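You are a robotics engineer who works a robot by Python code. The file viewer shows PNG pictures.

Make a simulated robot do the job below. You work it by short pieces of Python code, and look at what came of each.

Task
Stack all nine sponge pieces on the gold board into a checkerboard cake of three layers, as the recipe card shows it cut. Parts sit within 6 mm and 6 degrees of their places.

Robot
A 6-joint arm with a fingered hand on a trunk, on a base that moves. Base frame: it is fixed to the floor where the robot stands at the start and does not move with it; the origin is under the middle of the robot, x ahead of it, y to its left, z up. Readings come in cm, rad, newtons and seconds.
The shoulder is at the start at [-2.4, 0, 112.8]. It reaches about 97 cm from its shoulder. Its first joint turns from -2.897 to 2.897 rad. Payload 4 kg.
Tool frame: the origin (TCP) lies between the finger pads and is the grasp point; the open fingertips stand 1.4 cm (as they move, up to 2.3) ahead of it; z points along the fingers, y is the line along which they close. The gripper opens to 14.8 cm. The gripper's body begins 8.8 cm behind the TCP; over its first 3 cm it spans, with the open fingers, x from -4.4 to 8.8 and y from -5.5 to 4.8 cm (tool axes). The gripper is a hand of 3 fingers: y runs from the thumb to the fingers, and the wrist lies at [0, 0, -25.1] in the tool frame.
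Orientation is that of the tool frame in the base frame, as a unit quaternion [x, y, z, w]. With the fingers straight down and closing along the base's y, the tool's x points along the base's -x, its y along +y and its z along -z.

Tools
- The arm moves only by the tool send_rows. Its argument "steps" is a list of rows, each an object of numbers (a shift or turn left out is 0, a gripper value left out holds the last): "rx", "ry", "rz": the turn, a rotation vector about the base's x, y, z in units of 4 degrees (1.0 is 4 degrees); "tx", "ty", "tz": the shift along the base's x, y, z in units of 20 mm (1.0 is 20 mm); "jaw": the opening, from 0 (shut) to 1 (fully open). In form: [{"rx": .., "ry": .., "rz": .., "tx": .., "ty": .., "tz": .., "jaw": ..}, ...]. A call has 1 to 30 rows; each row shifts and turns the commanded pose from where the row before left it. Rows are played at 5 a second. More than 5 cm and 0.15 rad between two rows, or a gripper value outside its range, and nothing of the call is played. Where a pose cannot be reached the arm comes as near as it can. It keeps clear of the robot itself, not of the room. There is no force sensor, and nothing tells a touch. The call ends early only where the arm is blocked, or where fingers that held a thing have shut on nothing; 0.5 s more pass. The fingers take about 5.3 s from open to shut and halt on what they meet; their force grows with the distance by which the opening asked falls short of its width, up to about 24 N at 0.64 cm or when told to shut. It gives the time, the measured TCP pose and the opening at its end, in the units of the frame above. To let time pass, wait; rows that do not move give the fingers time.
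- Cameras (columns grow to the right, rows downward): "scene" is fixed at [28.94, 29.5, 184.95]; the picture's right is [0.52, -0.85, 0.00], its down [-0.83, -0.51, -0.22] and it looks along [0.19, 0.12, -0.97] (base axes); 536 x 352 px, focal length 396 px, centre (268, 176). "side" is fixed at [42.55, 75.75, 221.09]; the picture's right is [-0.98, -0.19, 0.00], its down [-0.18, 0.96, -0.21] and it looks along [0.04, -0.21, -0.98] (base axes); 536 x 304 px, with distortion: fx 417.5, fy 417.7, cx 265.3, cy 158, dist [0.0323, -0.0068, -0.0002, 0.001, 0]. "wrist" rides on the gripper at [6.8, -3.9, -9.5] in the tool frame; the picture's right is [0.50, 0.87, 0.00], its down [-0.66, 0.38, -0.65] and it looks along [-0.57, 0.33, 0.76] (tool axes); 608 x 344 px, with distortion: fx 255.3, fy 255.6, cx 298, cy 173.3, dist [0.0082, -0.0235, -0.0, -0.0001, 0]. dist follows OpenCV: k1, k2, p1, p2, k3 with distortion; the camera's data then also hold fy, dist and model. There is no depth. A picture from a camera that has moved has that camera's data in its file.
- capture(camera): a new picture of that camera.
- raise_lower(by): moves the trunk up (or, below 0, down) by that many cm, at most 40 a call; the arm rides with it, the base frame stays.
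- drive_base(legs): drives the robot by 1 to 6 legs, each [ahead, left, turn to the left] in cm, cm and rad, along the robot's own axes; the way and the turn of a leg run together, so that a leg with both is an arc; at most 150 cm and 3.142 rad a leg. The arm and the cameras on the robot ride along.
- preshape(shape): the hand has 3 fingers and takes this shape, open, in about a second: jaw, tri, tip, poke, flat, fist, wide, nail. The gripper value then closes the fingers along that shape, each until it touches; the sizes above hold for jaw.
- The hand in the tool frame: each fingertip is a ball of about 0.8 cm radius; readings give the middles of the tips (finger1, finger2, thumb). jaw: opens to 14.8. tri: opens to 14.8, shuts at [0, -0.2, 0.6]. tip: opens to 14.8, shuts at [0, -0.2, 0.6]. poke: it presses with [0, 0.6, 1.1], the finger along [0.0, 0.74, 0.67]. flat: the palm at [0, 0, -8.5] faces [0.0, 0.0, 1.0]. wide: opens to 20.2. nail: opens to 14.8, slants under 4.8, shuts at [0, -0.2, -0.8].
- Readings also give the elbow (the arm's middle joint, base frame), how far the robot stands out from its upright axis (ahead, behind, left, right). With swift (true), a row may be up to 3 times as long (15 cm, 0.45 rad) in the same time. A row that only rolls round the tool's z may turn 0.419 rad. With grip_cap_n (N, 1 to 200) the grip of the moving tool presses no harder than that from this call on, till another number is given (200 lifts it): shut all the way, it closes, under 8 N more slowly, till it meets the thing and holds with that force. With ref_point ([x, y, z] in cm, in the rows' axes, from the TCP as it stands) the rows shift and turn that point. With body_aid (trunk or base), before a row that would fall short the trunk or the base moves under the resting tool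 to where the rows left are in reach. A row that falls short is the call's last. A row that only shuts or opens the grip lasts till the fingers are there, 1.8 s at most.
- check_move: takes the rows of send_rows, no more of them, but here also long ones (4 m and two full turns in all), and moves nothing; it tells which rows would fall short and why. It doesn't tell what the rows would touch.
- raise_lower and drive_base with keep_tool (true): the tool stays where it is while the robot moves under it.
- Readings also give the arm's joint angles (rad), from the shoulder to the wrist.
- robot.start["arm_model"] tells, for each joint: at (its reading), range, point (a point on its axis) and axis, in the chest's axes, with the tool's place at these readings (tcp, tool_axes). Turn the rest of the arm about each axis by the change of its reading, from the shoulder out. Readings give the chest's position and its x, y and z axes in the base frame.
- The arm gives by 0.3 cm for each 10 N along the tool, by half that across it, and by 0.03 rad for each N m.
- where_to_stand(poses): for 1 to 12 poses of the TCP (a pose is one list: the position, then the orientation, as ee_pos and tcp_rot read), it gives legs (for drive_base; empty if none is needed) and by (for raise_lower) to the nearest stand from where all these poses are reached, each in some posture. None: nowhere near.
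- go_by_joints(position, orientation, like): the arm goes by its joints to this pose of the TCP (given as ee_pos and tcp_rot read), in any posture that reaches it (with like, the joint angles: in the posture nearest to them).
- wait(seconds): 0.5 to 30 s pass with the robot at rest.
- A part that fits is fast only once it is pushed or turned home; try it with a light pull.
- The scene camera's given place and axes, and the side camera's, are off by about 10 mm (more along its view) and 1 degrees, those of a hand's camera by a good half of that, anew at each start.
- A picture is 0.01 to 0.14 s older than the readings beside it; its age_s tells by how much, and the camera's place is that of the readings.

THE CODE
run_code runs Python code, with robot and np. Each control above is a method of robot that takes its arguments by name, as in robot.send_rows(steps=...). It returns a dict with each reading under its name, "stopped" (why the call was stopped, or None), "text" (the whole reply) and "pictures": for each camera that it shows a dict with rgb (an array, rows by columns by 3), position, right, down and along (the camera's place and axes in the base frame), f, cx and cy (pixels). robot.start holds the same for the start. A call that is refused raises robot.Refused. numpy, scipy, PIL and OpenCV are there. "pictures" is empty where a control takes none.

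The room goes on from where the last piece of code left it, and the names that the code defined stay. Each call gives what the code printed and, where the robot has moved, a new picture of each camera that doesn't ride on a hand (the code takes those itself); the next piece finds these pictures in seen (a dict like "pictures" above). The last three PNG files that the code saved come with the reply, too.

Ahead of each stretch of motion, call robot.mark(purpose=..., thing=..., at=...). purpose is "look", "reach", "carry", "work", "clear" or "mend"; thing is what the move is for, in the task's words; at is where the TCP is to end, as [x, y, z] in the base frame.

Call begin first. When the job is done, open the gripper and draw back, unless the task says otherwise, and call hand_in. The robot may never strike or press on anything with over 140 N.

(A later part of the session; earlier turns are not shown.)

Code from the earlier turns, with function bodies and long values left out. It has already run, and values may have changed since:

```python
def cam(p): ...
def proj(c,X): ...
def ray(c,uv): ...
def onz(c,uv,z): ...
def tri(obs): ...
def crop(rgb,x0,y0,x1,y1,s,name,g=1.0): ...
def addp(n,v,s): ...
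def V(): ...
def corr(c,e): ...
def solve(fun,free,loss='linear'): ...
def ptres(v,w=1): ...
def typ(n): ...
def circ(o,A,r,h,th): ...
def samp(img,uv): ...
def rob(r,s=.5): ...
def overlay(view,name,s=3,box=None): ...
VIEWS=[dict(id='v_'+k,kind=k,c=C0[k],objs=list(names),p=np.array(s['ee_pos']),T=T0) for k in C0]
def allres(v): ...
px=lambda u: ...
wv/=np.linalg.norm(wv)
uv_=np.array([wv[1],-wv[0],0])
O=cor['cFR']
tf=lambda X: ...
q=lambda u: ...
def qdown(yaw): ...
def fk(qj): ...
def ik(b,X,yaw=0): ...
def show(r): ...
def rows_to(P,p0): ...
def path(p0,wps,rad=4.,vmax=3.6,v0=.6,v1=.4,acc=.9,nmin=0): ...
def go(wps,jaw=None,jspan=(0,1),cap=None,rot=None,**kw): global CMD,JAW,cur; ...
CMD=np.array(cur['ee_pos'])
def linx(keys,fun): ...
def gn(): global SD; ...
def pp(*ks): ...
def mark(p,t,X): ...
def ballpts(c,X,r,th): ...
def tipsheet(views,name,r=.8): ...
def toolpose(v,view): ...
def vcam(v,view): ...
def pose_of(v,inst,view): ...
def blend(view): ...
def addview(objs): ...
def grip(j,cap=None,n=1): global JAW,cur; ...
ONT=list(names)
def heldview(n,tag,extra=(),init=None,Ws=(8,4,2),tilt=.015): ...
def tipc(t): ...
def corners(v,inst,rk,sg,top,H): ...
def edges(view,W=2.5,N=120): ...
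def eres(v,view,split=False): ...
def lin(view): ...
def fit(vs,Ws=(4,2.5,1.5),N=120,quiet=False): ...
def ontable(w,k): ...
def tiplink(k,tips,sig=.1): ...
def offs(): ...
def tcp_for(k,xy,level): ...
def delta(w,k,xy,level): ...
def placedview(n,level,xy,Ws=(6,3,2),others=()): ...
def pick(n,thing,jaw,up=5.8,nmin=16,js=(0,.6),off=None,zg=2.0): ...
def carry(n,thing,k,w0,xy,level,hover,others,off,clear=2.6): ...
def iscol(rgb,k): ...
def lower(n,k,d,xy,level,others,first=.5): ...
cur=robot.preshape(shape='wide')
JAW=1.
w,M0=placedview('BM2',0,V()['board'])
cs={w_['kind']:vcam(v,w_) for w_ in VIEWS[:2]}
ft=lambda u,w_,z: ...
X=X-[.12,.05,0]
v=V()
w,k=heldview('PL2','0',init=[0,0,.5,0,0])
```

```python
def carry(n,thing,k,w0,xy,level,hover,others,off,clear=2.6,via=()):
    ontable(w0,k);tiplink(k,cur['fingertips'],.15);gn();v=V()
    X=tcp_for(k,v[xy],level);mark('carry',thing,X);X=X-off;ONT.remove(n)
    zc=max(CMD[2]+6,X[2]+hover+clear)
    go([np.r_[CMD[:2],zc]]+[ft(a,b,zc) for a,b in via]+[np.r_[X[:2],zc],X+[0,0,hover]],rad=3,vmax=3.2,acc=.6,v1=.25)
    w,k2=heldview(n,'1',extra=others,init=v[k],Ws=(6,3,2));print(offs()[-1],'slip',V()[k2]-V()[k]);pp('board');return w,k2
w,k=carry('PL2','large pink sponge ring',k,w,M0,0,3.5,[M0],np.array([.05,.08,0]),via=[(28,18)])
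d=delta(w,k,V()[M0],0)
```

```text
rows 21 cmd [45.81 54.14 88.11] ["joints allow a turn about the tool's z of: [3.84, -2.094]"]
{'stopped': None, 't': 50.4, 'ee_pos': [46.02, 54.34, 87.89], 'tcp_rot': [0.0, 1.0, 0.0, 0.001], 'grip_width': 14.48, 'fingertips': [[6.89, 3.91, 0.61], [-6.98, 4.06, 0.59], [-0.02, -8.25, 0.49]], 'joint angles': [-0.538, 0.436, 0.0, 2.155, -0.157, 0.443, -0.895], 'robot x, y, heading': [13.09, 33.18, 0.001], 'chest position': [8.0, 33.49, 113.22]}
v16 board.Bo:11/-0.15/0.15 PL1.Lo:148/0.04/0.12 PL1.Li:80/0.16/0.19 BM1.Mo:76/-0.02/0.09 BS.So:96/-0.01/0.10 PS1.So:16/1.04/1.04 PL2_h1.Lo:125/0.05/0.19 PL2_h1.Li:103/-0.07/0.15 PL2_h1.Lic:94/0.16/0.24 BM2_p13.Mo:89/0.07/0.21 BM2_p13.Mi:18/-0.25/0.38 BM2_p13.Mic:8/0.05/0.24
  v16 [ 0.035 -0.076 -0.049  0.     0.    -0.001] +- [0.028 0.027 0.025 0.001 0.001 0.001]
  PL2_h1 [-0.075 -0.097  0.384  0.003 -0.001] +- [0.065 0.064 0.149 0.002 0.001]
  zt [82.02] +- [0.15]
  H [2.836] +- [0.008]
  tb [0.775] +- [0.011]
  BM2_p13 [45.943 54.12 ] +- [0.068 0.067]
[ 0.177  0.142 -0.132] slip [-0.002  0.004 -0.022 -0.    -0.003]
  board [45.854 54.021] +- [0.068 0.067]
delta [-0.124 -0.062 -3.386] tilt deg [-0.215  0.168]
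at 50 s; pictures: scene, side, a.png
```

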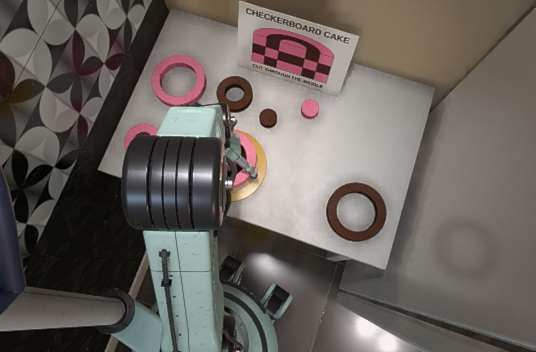

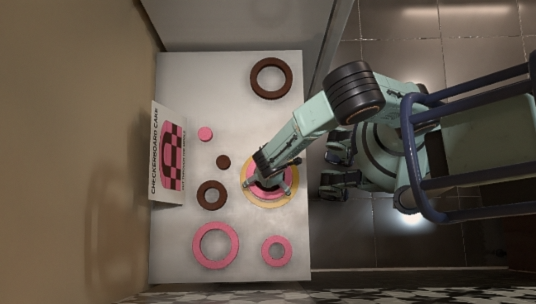

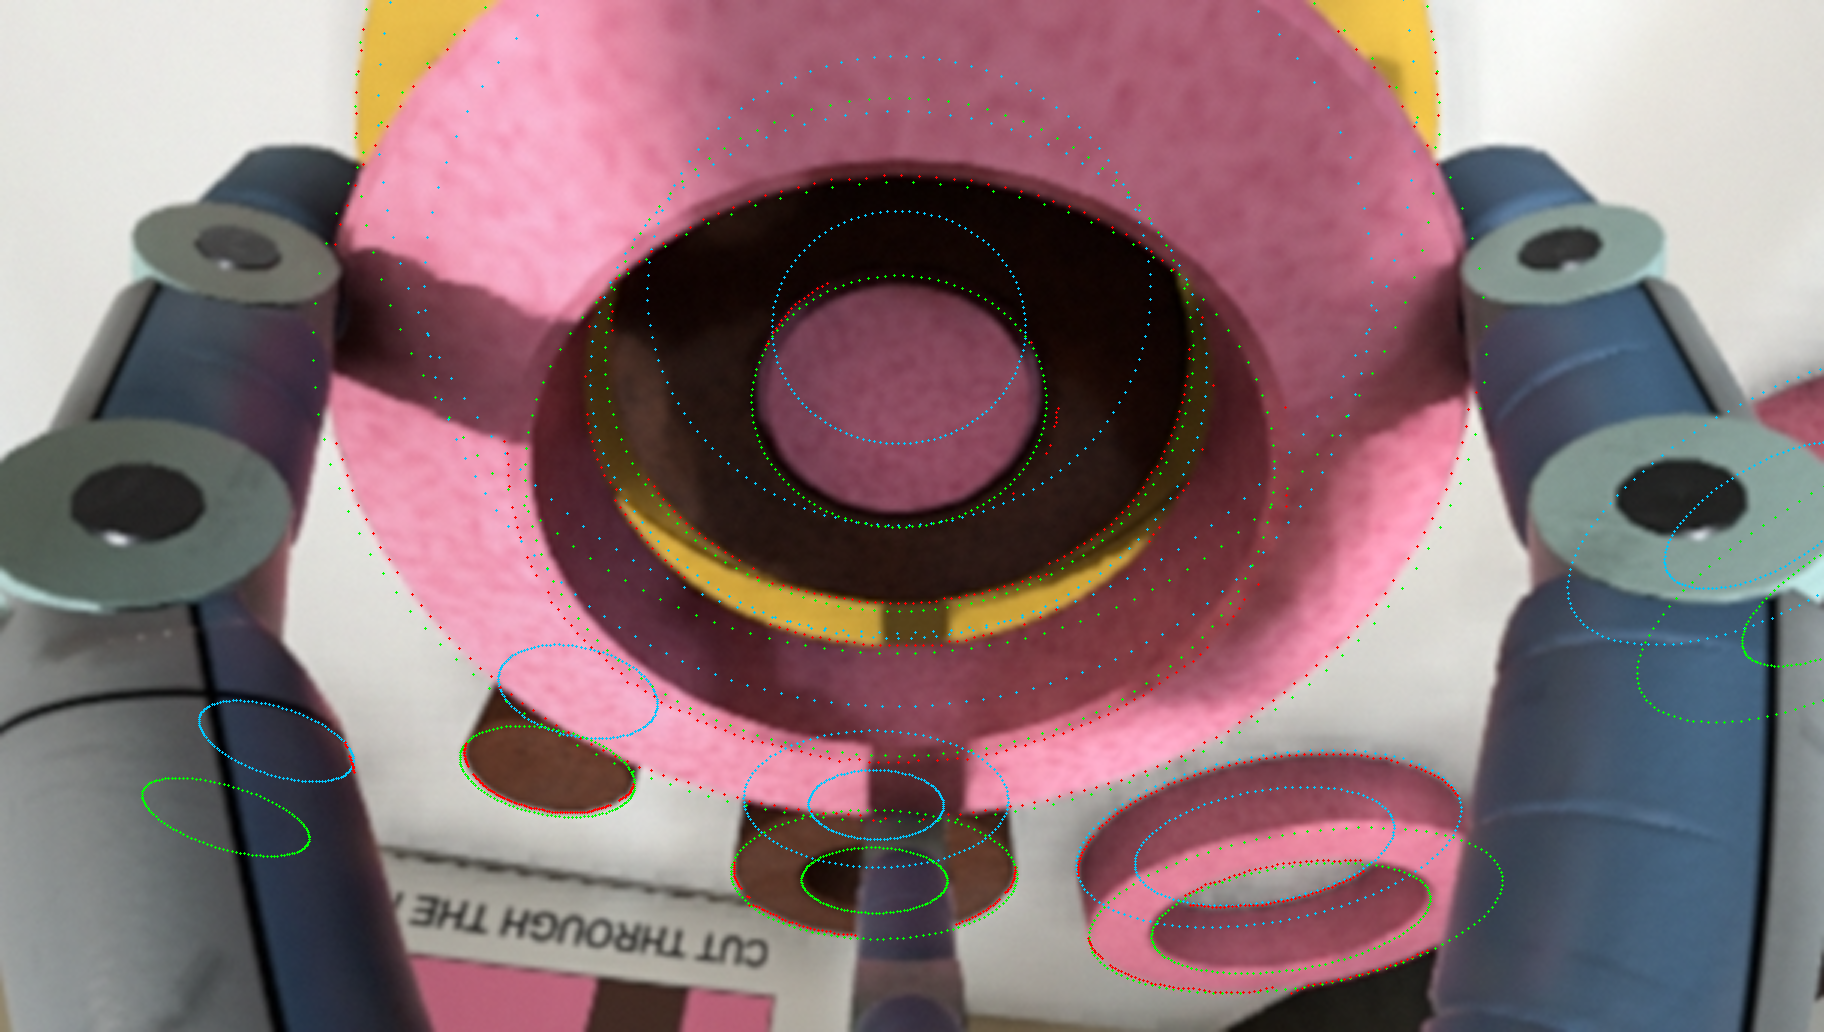

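```python
w,k,d=lower('PL2',k,d+[-.03,-.03,0],M0,0,[])
```

```text
rows 8 cmd [45.65 54.05 84.73] ["joints allow a turn about the tool's z of: [3.84, -2.094]"]
{'stopped': None, 't': 52.4, 'ee_pos': [45.87, 54.19, 84.79], 'tcp_rot': [-0.001, 1.0, 0.0, 0.001], 'grip_width': 14.63, 'fingertips': [[6.89, 3.91, 0.61], [-7.05, 3.98, 0.59], [0.0, -8.32, 0.46]], 'joint angles': [-0.531, 0.511, 0.0, 2.162, -0.188, 0.36, -0.866], 'robot x, y, heading': [13.09, 33.18, 0.001], 'chest position': [8.01, 33.49, 113.22]}
v17 board.Bo:12/-0.02/0.07 PL1.Lo:66/-0.01/0.11 BM1.Mo:109/-0.01/0.09 BS.So:180/-0.07/0.10 BS.Soc:27/0.03/0.20 PL2_h2.Lo:121/-0.00/0.15 PL2_h2.Li:38/-0.01/0.14 PL2_h2.Lic:108/0.04/0.18
  v17 [-0.016 -0.053 -0.017 -0.001  0.    -0.   ] +- [0.029 0.032 0.024 0.001 0.001 0.001]
  PL2_h2 [-0.094 -0.086  0.415 -0.002  0.001] +- [0.064 0.064 0.143 0.002 0.002]
  zt [82.024] +- [0.144]
  H [2.836] +- [0.007]
  tb [0.775] +- [0.011]
[0.099 0.055 0.055] slip [-0.019  0.011  0.033 -0.005  0.002]
delta [ 0.098  0.101 -0.151] tilt deg [-0.026 -0.15 ]
at 52 s; pictures: scene, side, a.png
```

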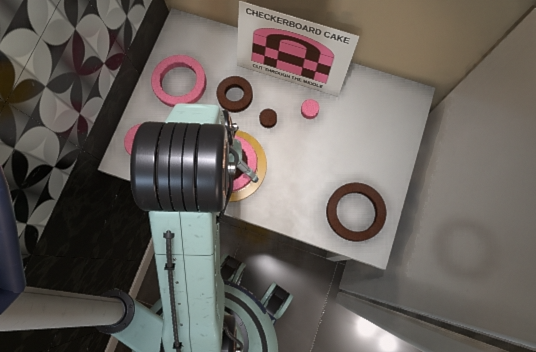

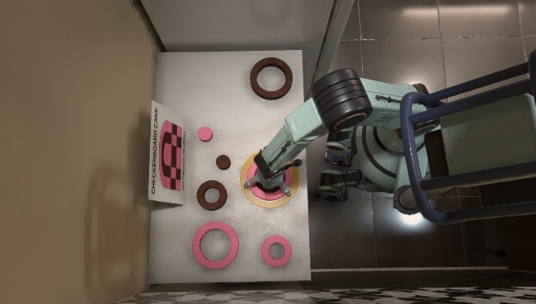

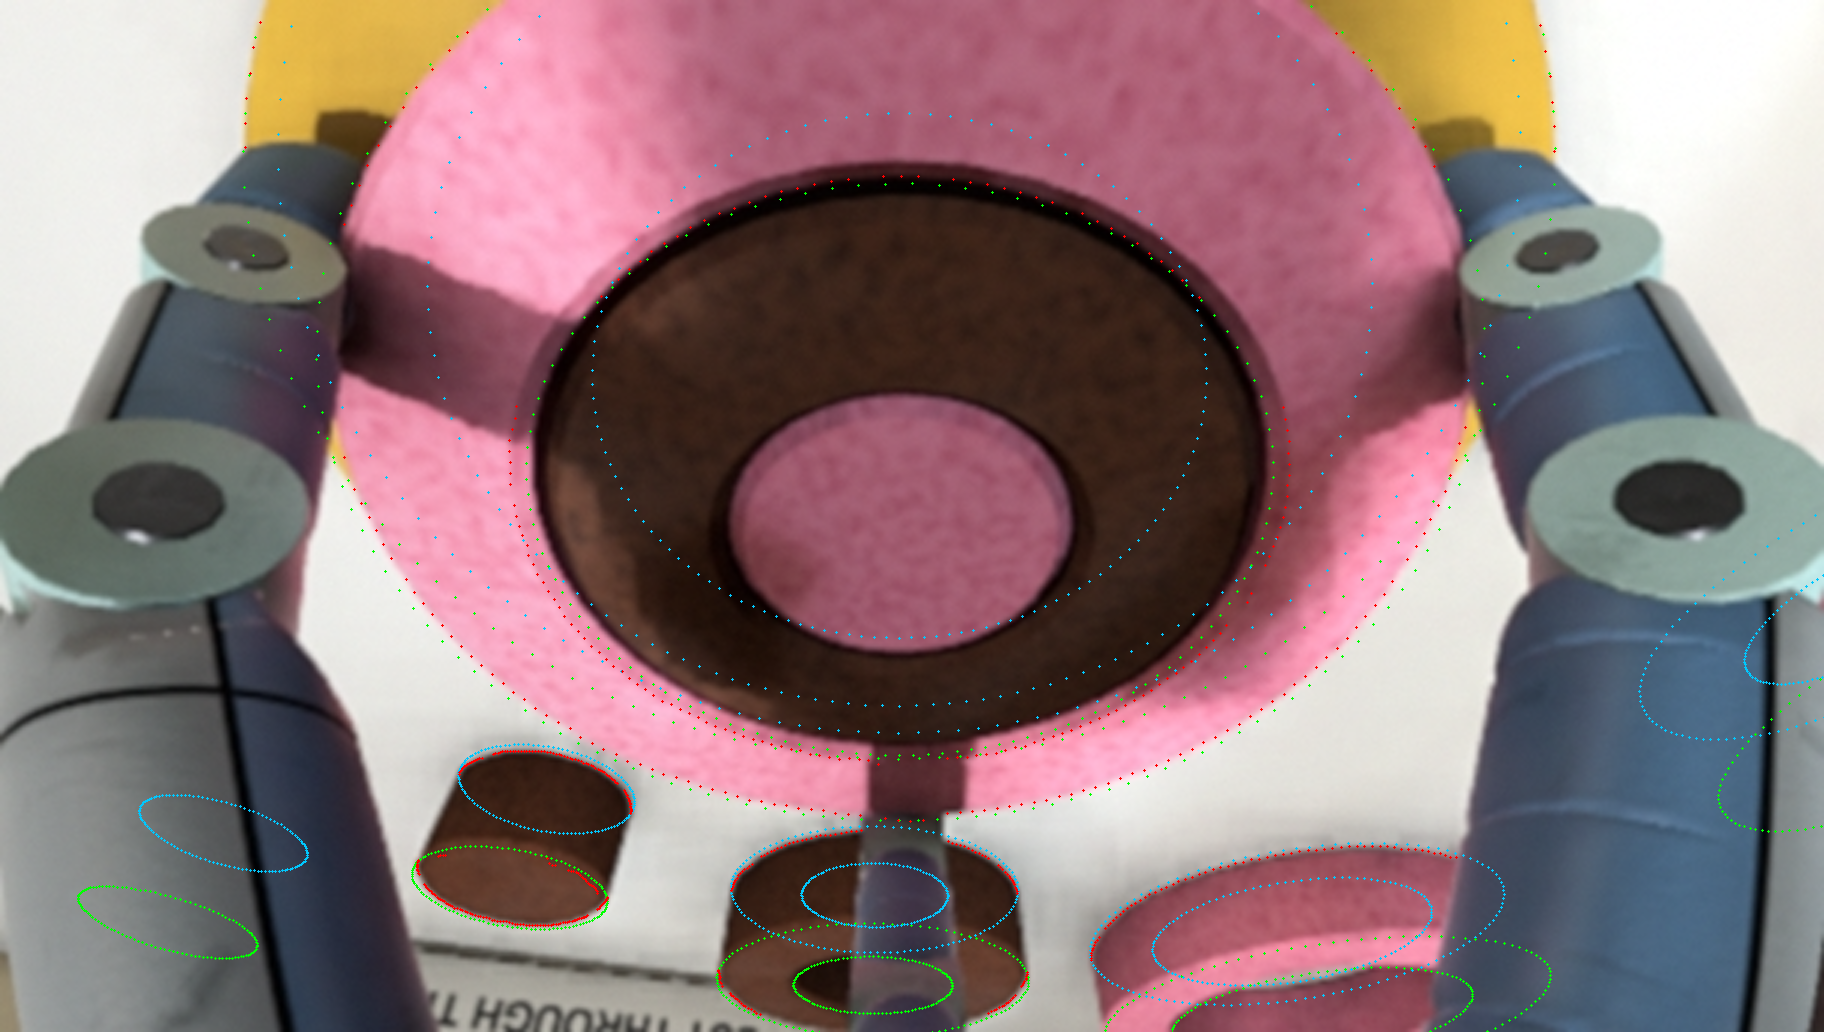

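```python
def release(thing,d,jaw):
    global cur,CMD,JAW
    if d[2]<-.08:
        cur=robot.send_rows(steps=[dict(tz=float((d[2]+.02)/2))]);CMD=CMD+[0,0,d[2]+.02]
    mark('clear',thing,CMD+[0,0,5]);grip(jaw)
release('large pink sponge ring',d,.83)
w,L0=placedview('PL2',0,V()['board']);overlay(w,'b.png',2)
v=V();X=np.r_[v['BS'],84.];mark('reach','small brown sponge disc',X);X=X-[.1,.07,0];zc=CMD[2]+6.5
go([np.r_[CMD[:2],zc],np.r_[X[:2],zc],X+[0,0,4]],jaw=.36,jspan=(.27,1),rad=3,nmin=19)
w=addview(ONT+[L0]);fit([w],(6,3,2),N=180);overlay(w,'a.png',2);pp('BS');print(offs()[-1])
```

```text
{'stopped': None, 't': 54.3, 'ee_pos': [45.86, 54.2, 84.47], 'tcp_rot': [0.0, 1.0, 0.0, 0.001], 'grip_width': 16.73, 'fingertips': [[7.95, 4.66, -0.04], [-8.07, 4.59, -0.06], [-0.03, -9.15, 0.01]], 'joint angles': [-0.531, 0.517, 0.0, 2.162, -0.19, 0.356, -0.864], 'robot x, y, heading': [13.09, 33.18, 0.001], 'chest position': [8.0, 33.49, 113.22]}
["joints allow a turn about the tool's z of: [3.84, -2.094]"]
v18 board.Bo:26/-0.31/0.31 PL1.Lo:77/-0.05/0.11 BM1.Mo:102/-0.04/0.09 BS.So:180/-0.06/0.11 BS.Soc:52/0.07/0.20 PL2_p18.Lo:141/0.04/0.14 PL2_p18.Li:38/0.07/0.17 PL2_p18.Lic:108/-0.01/0.13
  PL2_p18 [45.864 54.041] +- [0.068 0.067]
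  board [45.865 54.029] +- [0.067 0.066]
  zt [82.02] +- [0.144]
  tb [0.781] +- [0.01]
  H [2.838] +- [0.007]
rows 19 cmd [62.09 51.69 88.  ] ["joints allow a turn about the tool's z of: [4.189, -1.745]"]
{'stopped': None, 't': 58.6, 'ee_pos': [62.2, 51.83, 88.14], 'tcp_rot': [0.0, 1.0, 0.0, 0.001], 'grip_width': 7.23, 'fingertips': [[3.95, 2.2, 0.66], [-3.79, 2.24, 0.53], [0.02, -4.46, 0.56]], 'joint angles': [-0.344, 0.658, 0.0, 1.646, -0.066, 0.716, -1.178], 'robot x, y, heading': [13.09, 33.18, 0.001], 'chest position': [8.0, 33.48, 113.22]}
v19 board.Bo:35/0.12/0.21 PL1.Lo:8/0.14/0.14 PL1.Li:13/0.10/0.10 BM1.Mo:112/-0.03/0.10 BM1.Moc:29/0.22/0.28 BM1.Mi:99/-0.06/0.10 BM1.Mic:64/-0.08/0.17 BS.So:180/0.10/0.11 BS.Soc:16/0.17/0.24 PS1.So:41/0.01/0.14 PL2_p18.Lo:14/0.08/0.12
  BS [62.185 51.756] +- [0.068 0.068]
[0.191 0.149 0.047]
at 59 s; pictures: scene, side, b.png, a.png
```

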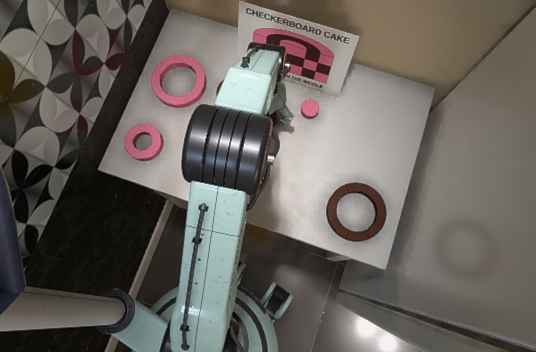

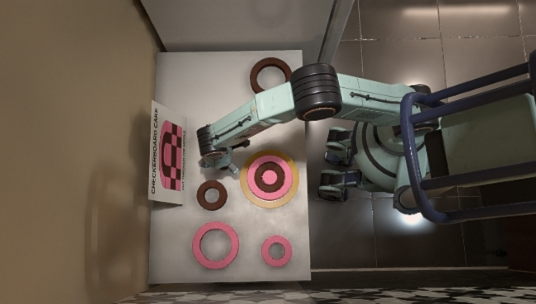

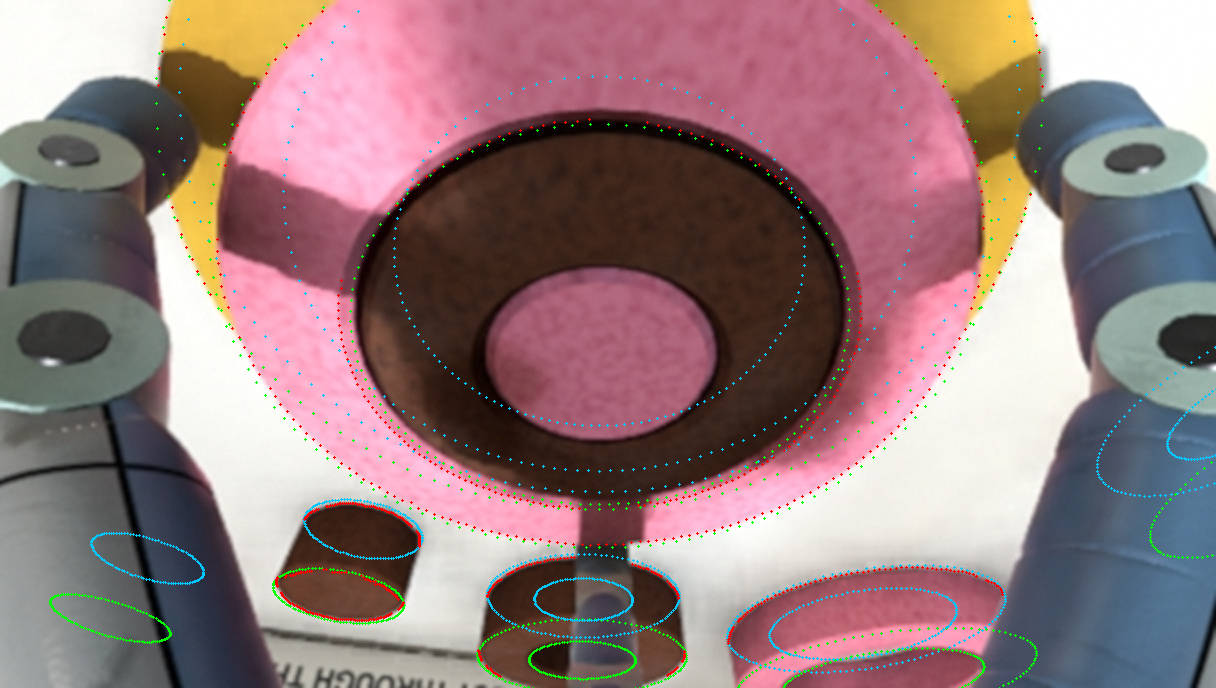

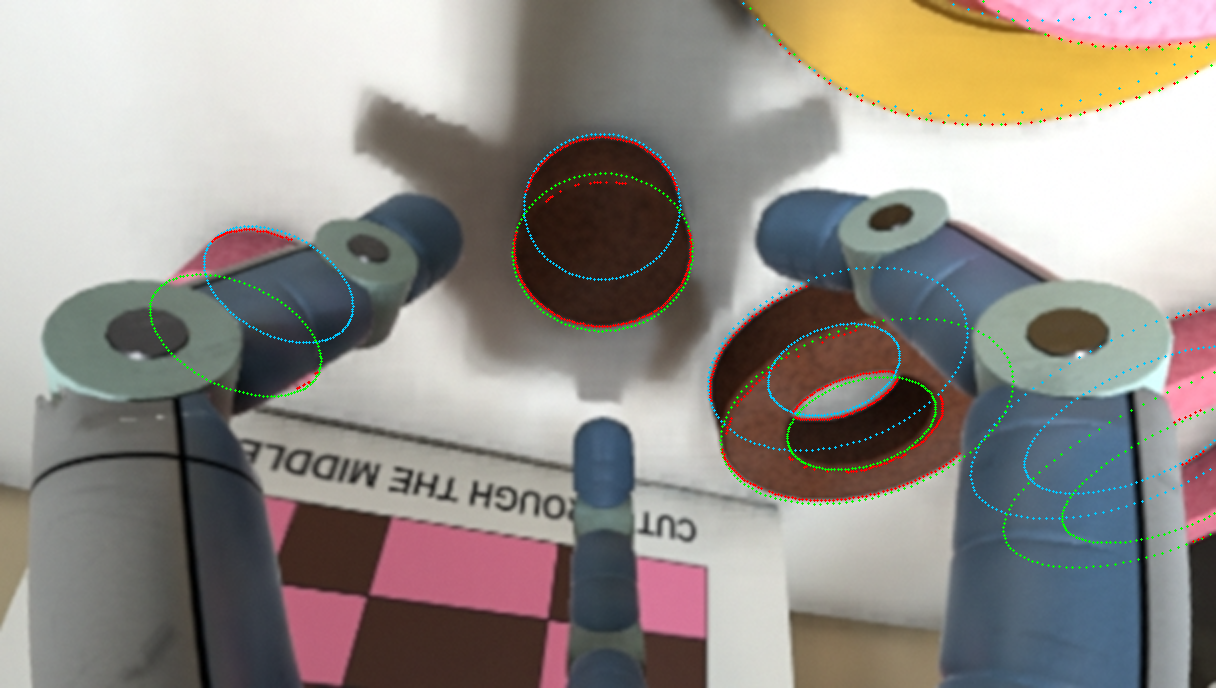

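```python
v=V();go([np.r_[v['BS'],v['zt'][0]+2]-[.13,.1,.02]],vmax=1.5,acc=.5)
grip(0,8)
w,k=heldview('BS','0',init=[0,0,.6,0,0]);print(tipc(cur['fingertips']),offs()[-1])
assert 4.1<cur['grip_width']<5.1 and abs(V()[k][3:]).max()<.04
w,k=carry('BS','small brown sponge disc',k,w,L0,1,.8,[L0],np.array([.06,.09,0]),clear=2.2)
d=delta(w,k,V()[L0],1)
```

```text
rows 5 cmd [62.06 51.66 84.01] ["joints allow a turn about the tool's z of: [4.189, -1.745]"]
{'stopped': None, 't': 60.1, 'ee_pos': [62.15, 51.66, 84.0], 'tcp_rot': [0.0, 1.0, 0.0, 0.001], 'grip_width': 7.27, 'fingertips': [[3.83, 2.15, 0.54], [-3.83, 2.22, 0.61], [0.02, -4.46, 0.56]], 'joint angles': [-0.34, 0.73, 0.0, 1.649, -0.073, 0.642, -1.175], 'robot x, y, heading': [13.09, 33.18, 0.001], 'chest position': [8.0, 33.49, 113.22]}
{'stopped': None, 't': 61.8, 'ee_pos': [62.15, 51.66, 83.99], 'tcp_rot': [0.0, 1.0, 0.0, 0.001], 'grip_width': 4.51, 'fingertips': [[2.65, 1.51, 0.59], [-2.59, 1.47, 0.55], [-0.04, -3.0, 0.59]], 'joint angles': [-0.34, 0.728, 0.0, 1.649, -0.073, 0.641, -1.175], 'robot x, y, heading': [13.09, 33.18, 0.001], 'chest position': [8.0, 33.49, 113.22]}
["joints allow a turn about the tool's z of: [4.189, -1.745]"]
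v20 board.Bo:31/0.02/0.28 PL1.Lo:26/0.10/0.14 PL1.Li:8/0.03/0.08 BM1.Mo:87/-0.04/0.10 BM1.Moc:34/0.14/0.32 BM1.Mi:16/-0.06/0.12 BM1.Mic:29/0.33/0.37 PS1.So:37/0.03/0.09 PS1.Soc:12/0.20/0.21 BS_h0.So:146/0.00/0.11 BS_h0.Soc:18/0.08/0.22
  v20 [ 0.044  0.078 -0.058 -0.     0.001  0.   ] +- [0.03  0.025 0.023 0.001 0.001 0.001]
  BS_h0 [ 0.03   0.002  0.536 -0.009 -0.001] +- [0.065 0.064 0.138 0.006 0.005]
  zt [82.014] +- [0.138]
  H [2.84] +- [0.007]
  tb [0.775] +- [0.009]
(array([0.041, 0.009]), np.float64(3.0098308183682847)) [0.03  0.059 0.05 ]
rows 12 cmd [45.84 53.95 88.39] ["joints allow a turn about the tool's z of: [3.84, -2.094]"]
{'stopped': None, 't': 64.7, 'ee_pos': [46.05, 54.06, 88.4], 'tcp_rot': [0.0, 1.0, 0.0, 0.001], 'grip_width': 4.53, 'fingertips': [[2.65, 1.51, 0.59], [-2.59, 1.47, 0.55], [-0.04, -3.0, 0.59]], 'joint angles': [-0.531, 0.424, 0.0, 2.161, -0.154, 0.449, -0.904], 'robot x, y, heading': [13.09, 33.18, 0.001], 'chest position': [8.0, 33.48, 113.22]}
v21 board.Bo:43/-0.08/0.14 PL1.Lo:115/-0.04/0.13 PL1.Li:81/0.11/0.13 PM.Mo:55/0.07/0.16 BM1.Mo:127/-0.02/0.09 BS_h1.So:122/-0.00/0.10 PL2_p18.Lo:103/0.08/0.17 PL2_p18.Li:46/0.14/0.20 PL2_p18.Lic:39/0.03/0.12
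  v21 [-0.009 -0.062 -0.044  0.001 -0.    -0.001] +- [0.025 0.022 0.02  0.001 0.001 0.001]
  BS_h1 [ 0.011  0.007  0.558 -0.007 -0.003] +- [0.06  0.059 0.133 0.013 0.012]
  zt [82.016] +- [0.134]
  H [2.841] +- [0.006]
  tb [0.775] +- [0.009]
  PL2_p18 [45.879 54.044] +- [0.061 0.061]
[ 0.173  0.04  -0.007] slip [-0.017  0.004  0.018  0.    -0.001]
  board [45.874 54.035] +- [0.061 0.061]
delta [-0.127  0.035 -0.772] tilt deg [-0.279 -0.442]
at 65 s; pictures: scene, side, a.png
```

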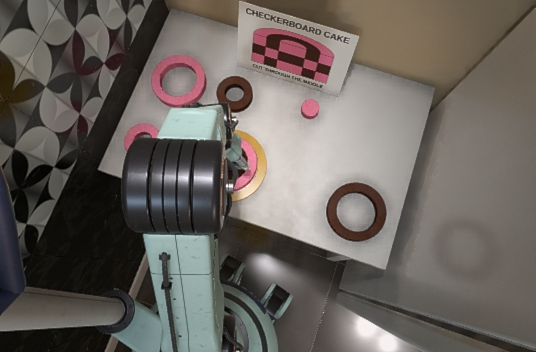

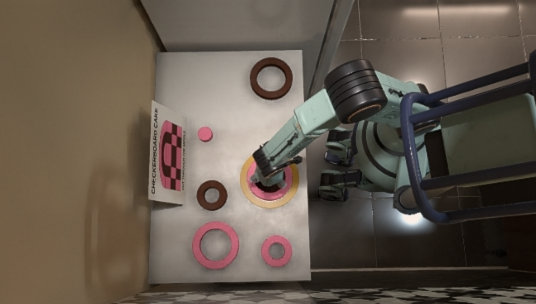

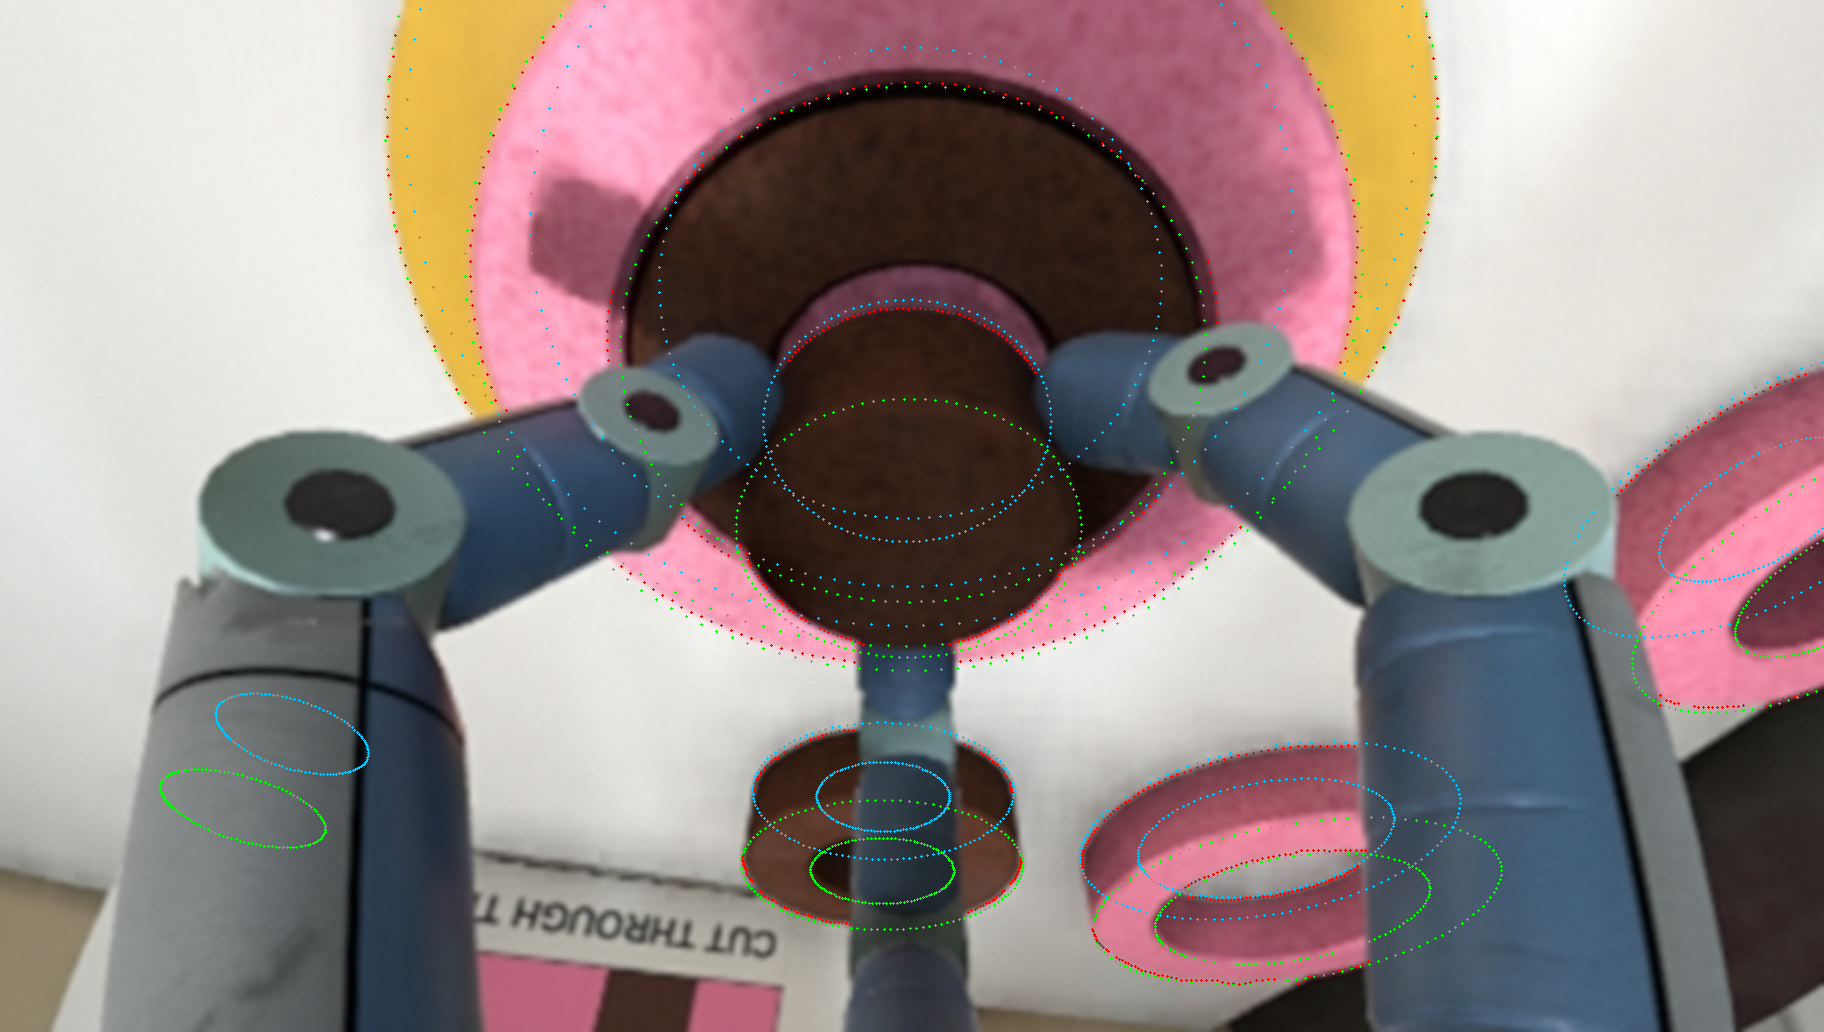

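```python
go([CMD+d*[.8,.8,1]],vmax=.4,v0=.3,v1=.2)
release('small brown sponge disc',np.zeros(3),.335)
w,S1=placedview('BS',1,V()['board'],others=[L0]);print(offs()[-1])
```

```text
rows 3 cmd [45.74 53.98 87.62] ["joints allow a turn about the tool's z of: [3.84, -2.094]"]
{'stopped': None, 't': 65.8, 'ee_pos': [46.03, 53.99, 87.66], 'tcp_rot': [-0.001, 1.0, 0.0, 0.001], 'grip_width': 4.53, 'fingertips': [[2.65, 1.51, 0.59], [-2.59, 1.47, 0.55], [-0.04, -3.0, 0.59]], 'joint angles': [-0.531, 0.44, 0.0, 2.162, -0.159, 0.431, -0.899], 'robot x, y, heading': [13.09, 33.18, 0.001], 'chest position': [8.01, 33.49, 113.22]}
{'stopped': None, 't': 66.9, 'ee_pos': [46.04, 53.98, 87.65], 'tcp_rot': [0.0, 1.0, 0.0, 0.001], 'grip_width': 6.76, 'fingertips': [[3.59, 2.04, 0.54], [-3.55, 2.05, 0.55], [-0.01, -4.21, 0.65]], 'joint angles': [-0.531, 0.44, 0.0, 2.162, -0.159, 0.429, -0.899], 'robot x, y, heading': [13.09, 33.18, 0.001], 'chest position': [8.0, 33.49, 113.22]}
["joints allow a turn about the tool's z of: [3.84, -2.094]"]
v22 board.Bo:37/-0.10/0.15 PL1.Lo:128/0.02/0.12 PL1.Li:75/0.16/0.17 PM.Mo:22/0.19/0.19 BM1.Mo:130/-0.02/0.09 BS_p22.So:100/-0.07/0.12 PL2_p18.Lo:101/0.06/0.15 PL2_p18.Li:45/0.08/0.16 PL2_p18.Lic:49/0.03/0.09
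  BS_p22 [45.933 53.99 ] +- [0.062 0.062]
  PL2_p18 [45.883 54.04 ] +- [0.061 0.061]
  board [45.878 54.034] +- [0.061 0.06 ]
  zt [82.017] +- [0.133]
  tb [0.774] +- [0.009]
  H [2.841] +- [0.006]
[0.222 0.028 0.039]
at 67 s; pictures: scene, side, a.png
```

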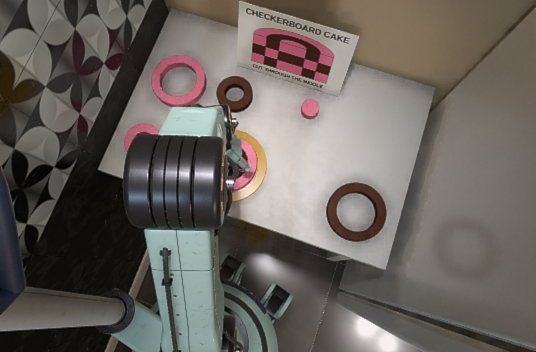

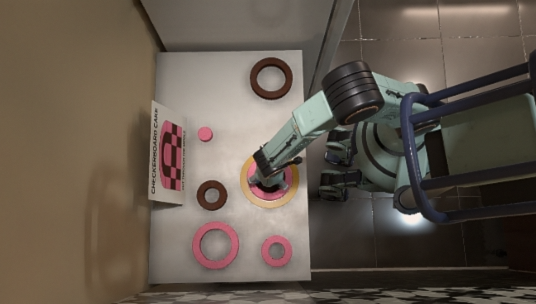

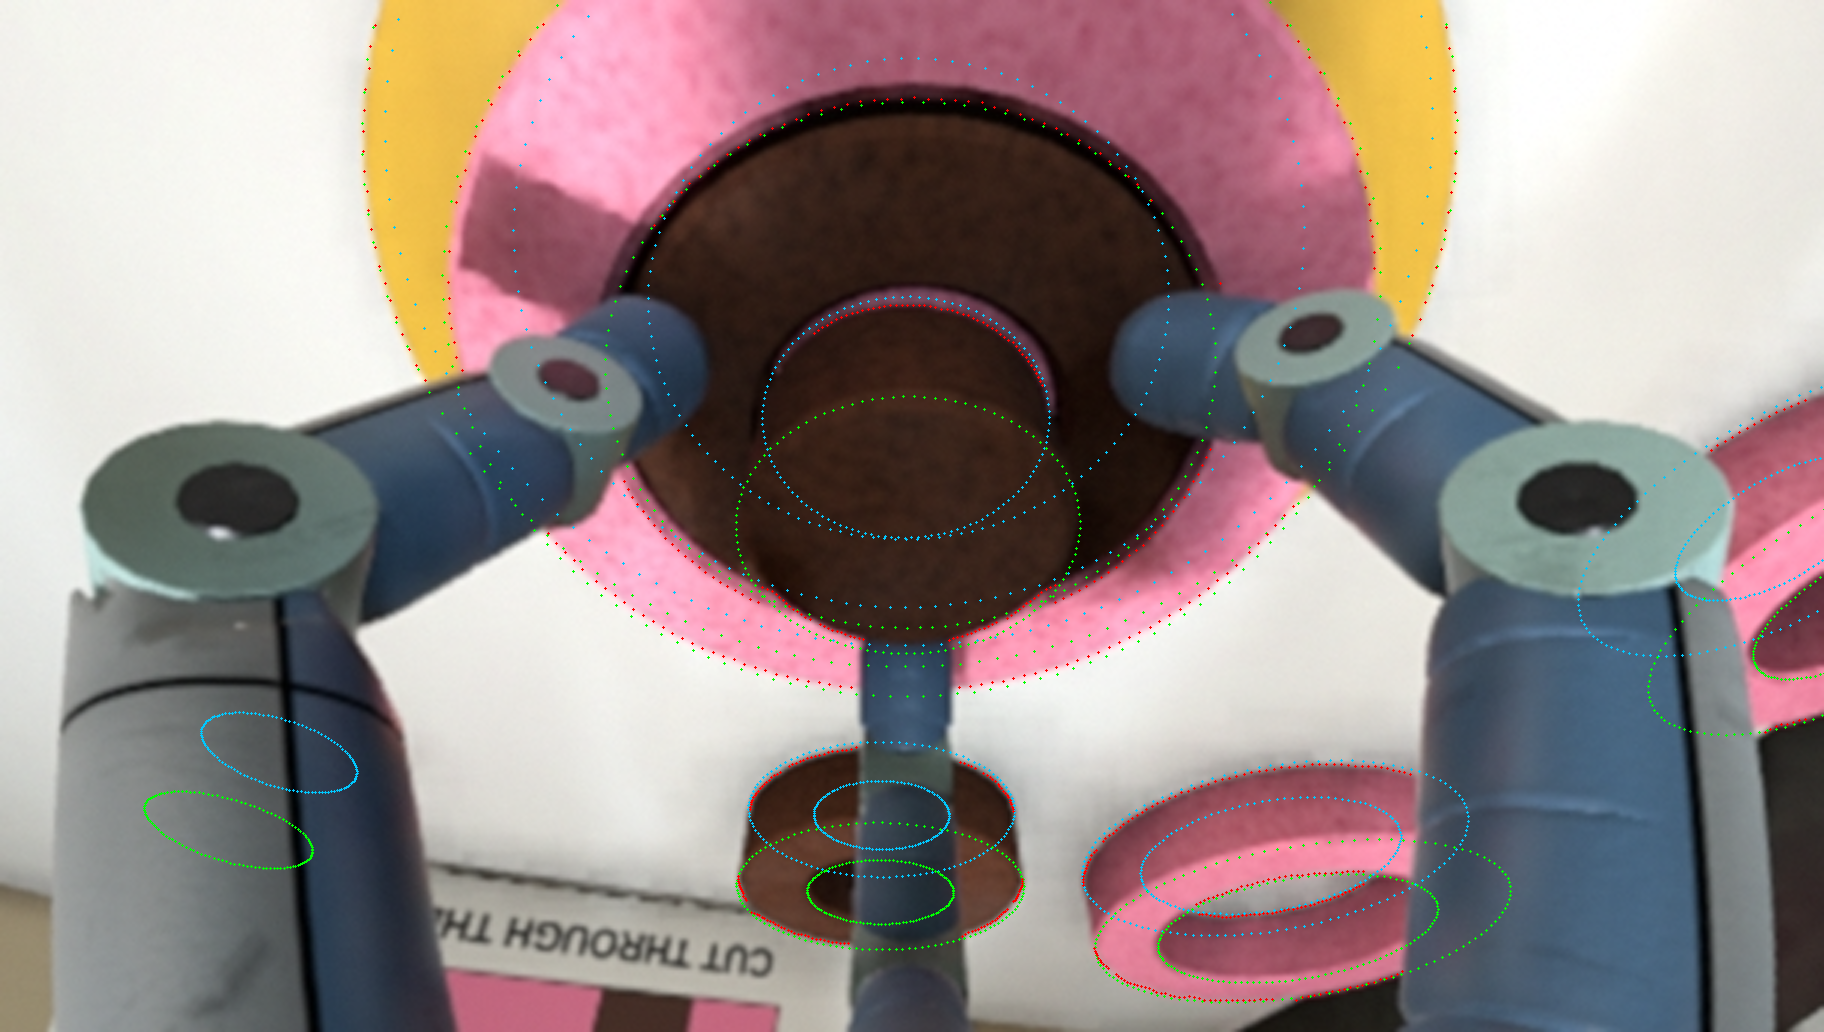

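```python
w,k=pick('PM','pink middle sponge ring',.615,off=np.array([.12,.08,.02]))
```

```text
rows 16 cmd [39.01 76.78 84.  ] ["joints allow a turn about the tool's z of: [3.316, -2.618]"]
{'stopped': None, 't': 70.5, 'ee_pos': [39.08, 76.98, 84.05], 'tcp_rot': [-0.001, 1.0, 0.0, 0.001], 'grip_width': 12.35, 'fingertips': [[6.1, 3.52, 0.6], [-6.08, 3.46, 0.56], [-0.02, -6.98, 0.58]], 'joint angles': [-0.988, 0.735, 0.0, 1.756, -0.197, 0.588, -0.421], 'robot x, y, heading': [13.09, 33.18, 0.001], 'chest position': [8.0, 33.49, 113.22]}
{'stopped': None, 't': 72.8, 'ee_pos': [39.1, 76.96, 84.02], 'tcp_rot': [0.0, 1.0, 0.0, 0.001], 'grip_width': 9.3, 'fingertips': [[4.46, 2.62, 0.61], [-4.56, 2.54, 0.62], [-0.02, -5.94, 0.59]], 'joint angles': [-0.988, 0.737, 0.0, 1.756, -0.197, 0.588, -0.421], 'robot x, y, heading': [13.09, 33.18, 0.001], 'chest position': [8.01, 33.49, 113.22]}
["joints allow a turn about the tool's z of: [3.316, -2.618]"]
v23 board.Bo:10/0.05/0.11 PL1.Lo:60/-0.02/0.08 PL1.Li:70/0.03/0.12 PM_h0.Mo:133/-0.07/0.18 PM_h0.Moc:13/-0.02/0.18 PM_h0.Mi:58/-0.25/0.26 PM_h0.Mic:57/-0.11/0.19
  v23 [-0.023 -0.007 -0.032 -0.     0.     0.   ] +- [0.047 0.038 0.046 0.001 0.001 0.001]
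  PM_h0 [ 0.02  -0.439  0.558  0.003 -0.004] +- [0.059 0.058 0.128 0.003 0.003]
  zt [82.01] +- [0.129]
  H [2.841] +- [0.006]
  tb [0.774] +- [0.009]
(array([-0.023, -0.486]), np.float64(5.453805397472191)) [ 0.077  0.114 -0.014]
at 73 s; pictures: scene, side, a.png
```

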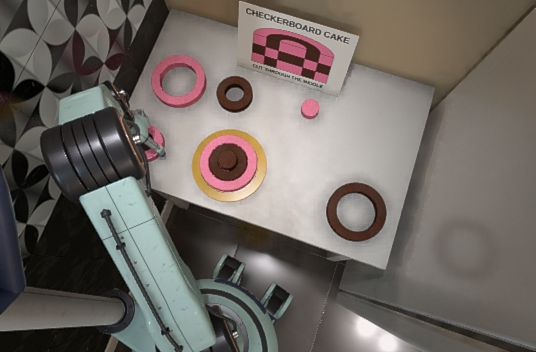

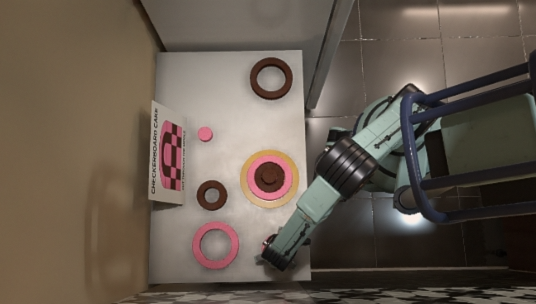

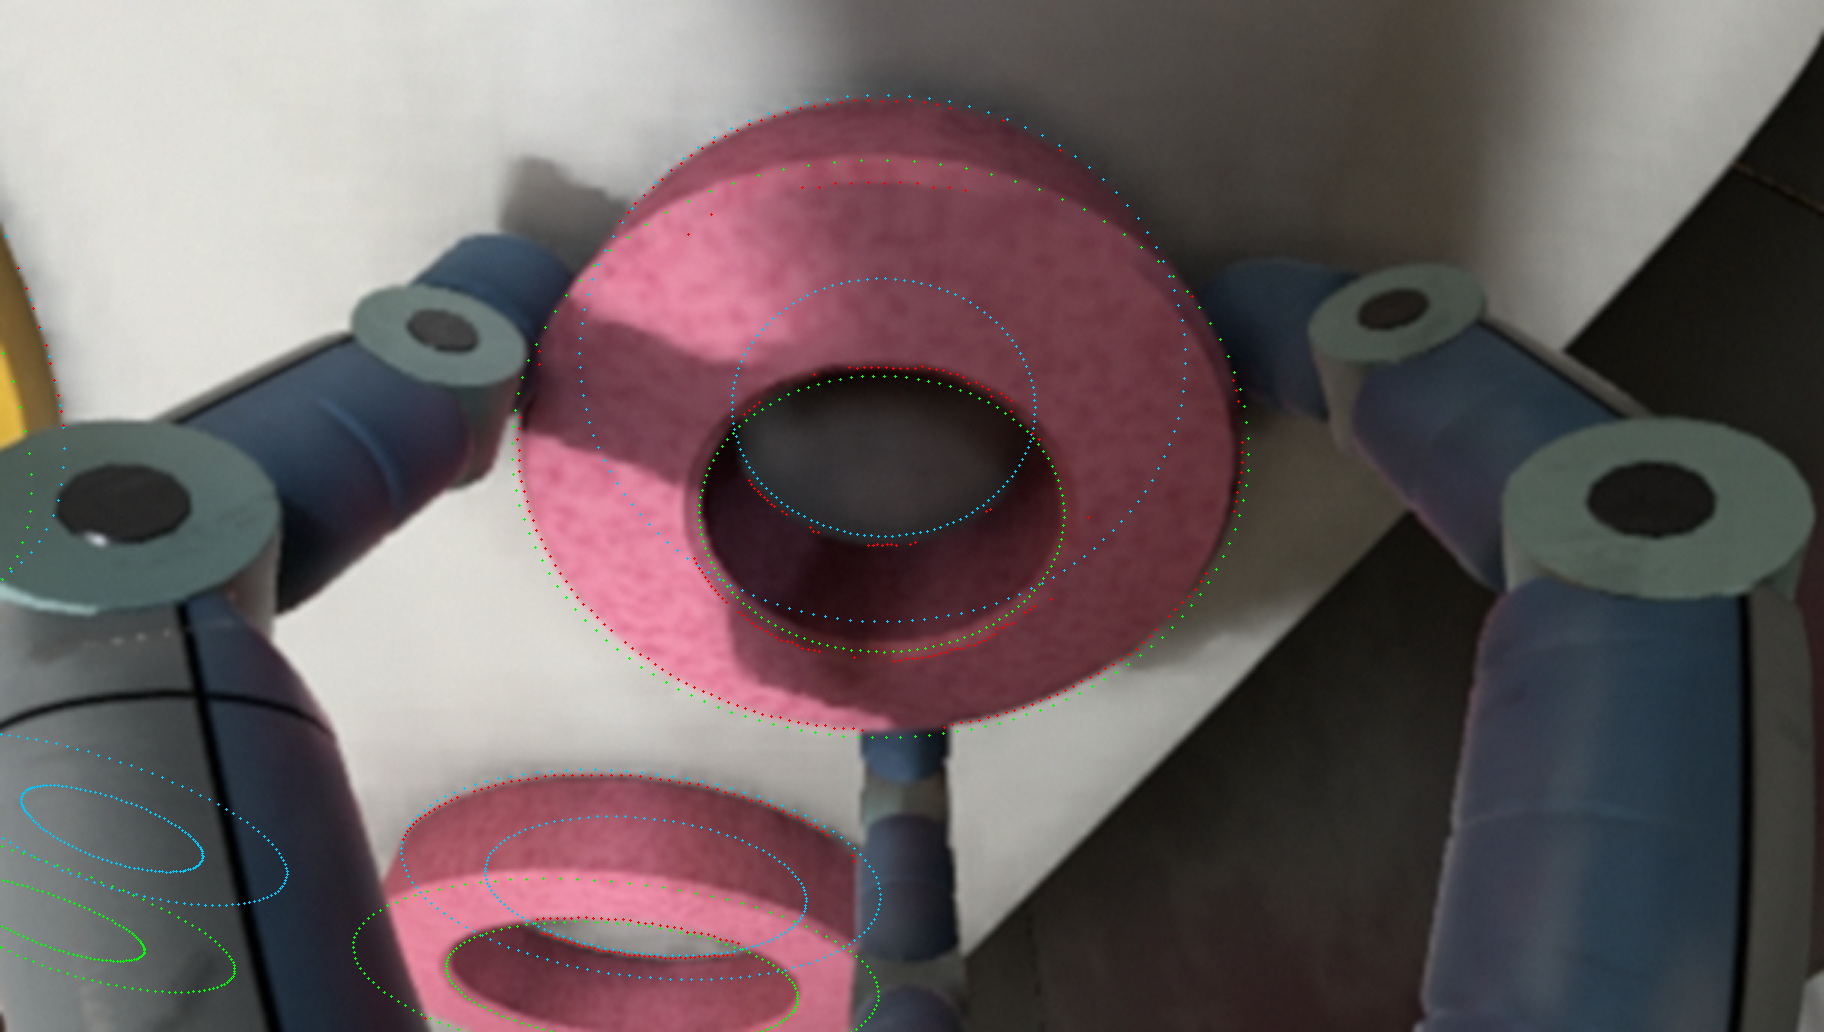

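```python
w,k=carry('PM','pink middle sponge ring',k,w,S1,1,3.5,[L0,S1],np.array([.14,.07,0]),clear=2.2)
d=delta(w,k,V()[S1],1)
```

```text
rows 15 cmd [45.81 54.36 91.1 ] ["joints allow a turn about the tool's z of: [3.84, -2.094]"]
{'stopped': None, 't': 76.1, 'ee_pos': [46.0, 54.61, 91.14], 'tcp_rot': [0.0, 1.0, 0.0, 0.001], 'grip_width': 9.29, 'fingertips': [[4.46, 2.62, 0.61], [-4.56, 2.54, 0.62], [-0.02, -5.94, 0.59]], 'joint angles': [-0.546, 0.36, 0.0, 2.152, -0.134, 0.524, -0.911], 'robot x, y, heading': [13.09, 33.18, 0.001], 'chest position': [8.02, 33.49, 113.22]}
v24 board.Bo:29/-0.07/0.12 PL1.Lo:173/0.04/0.14 PL1.Li:105/0.07/0.11 BM1.Mo:72/-0.04/0.12 BM1.Mi:16/-0.06/0.12 PS1.So:84/-0.00/0.09 PM_h1.Mo:144/-0.01/0.16 PM_h1.Moc:26/-0.01/0.16 PM_h1.Mi:64/0.26/0.35 PM_h1.Mic:72/-0.20/0.30 PL2_p18.Lo:30/0.06/0.18 PL2_p18.Li:38/0.13/0.24 PL2_p18.Lic:14/0.07/0.14
  v24 [-0.045 -0.07  -0.075 -0.     0.001 -0.001] +- [0.023 0.026 0.019 0.001 0.001 0.001]
  PM_h1 [ 0.019 -0.447  0.551  0.002  0.   ] +- [0.055 0.054 0.124 0.003 0.002]
  zt [82.008] +- [0.125]
  H [2.842] +- [0.006]
  tb [0.774] +- [0.008]
  PL2_p18 [45.895 54.045] +- [0.057 0.056]
  BS_p22 [45.945 53.995] +- [0.057 0.058]
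[0.079 0.11  0.105] slip [ 0.005 -0.001 -0.008 -0.     0.004]
  board [45.889 54.038] +- [0.057 0.056]
delta [ 0.069 -0.032 -3.612] tilt deg [-0.073  0.051]
at 76 s; pictures: scene, side, a.png
```

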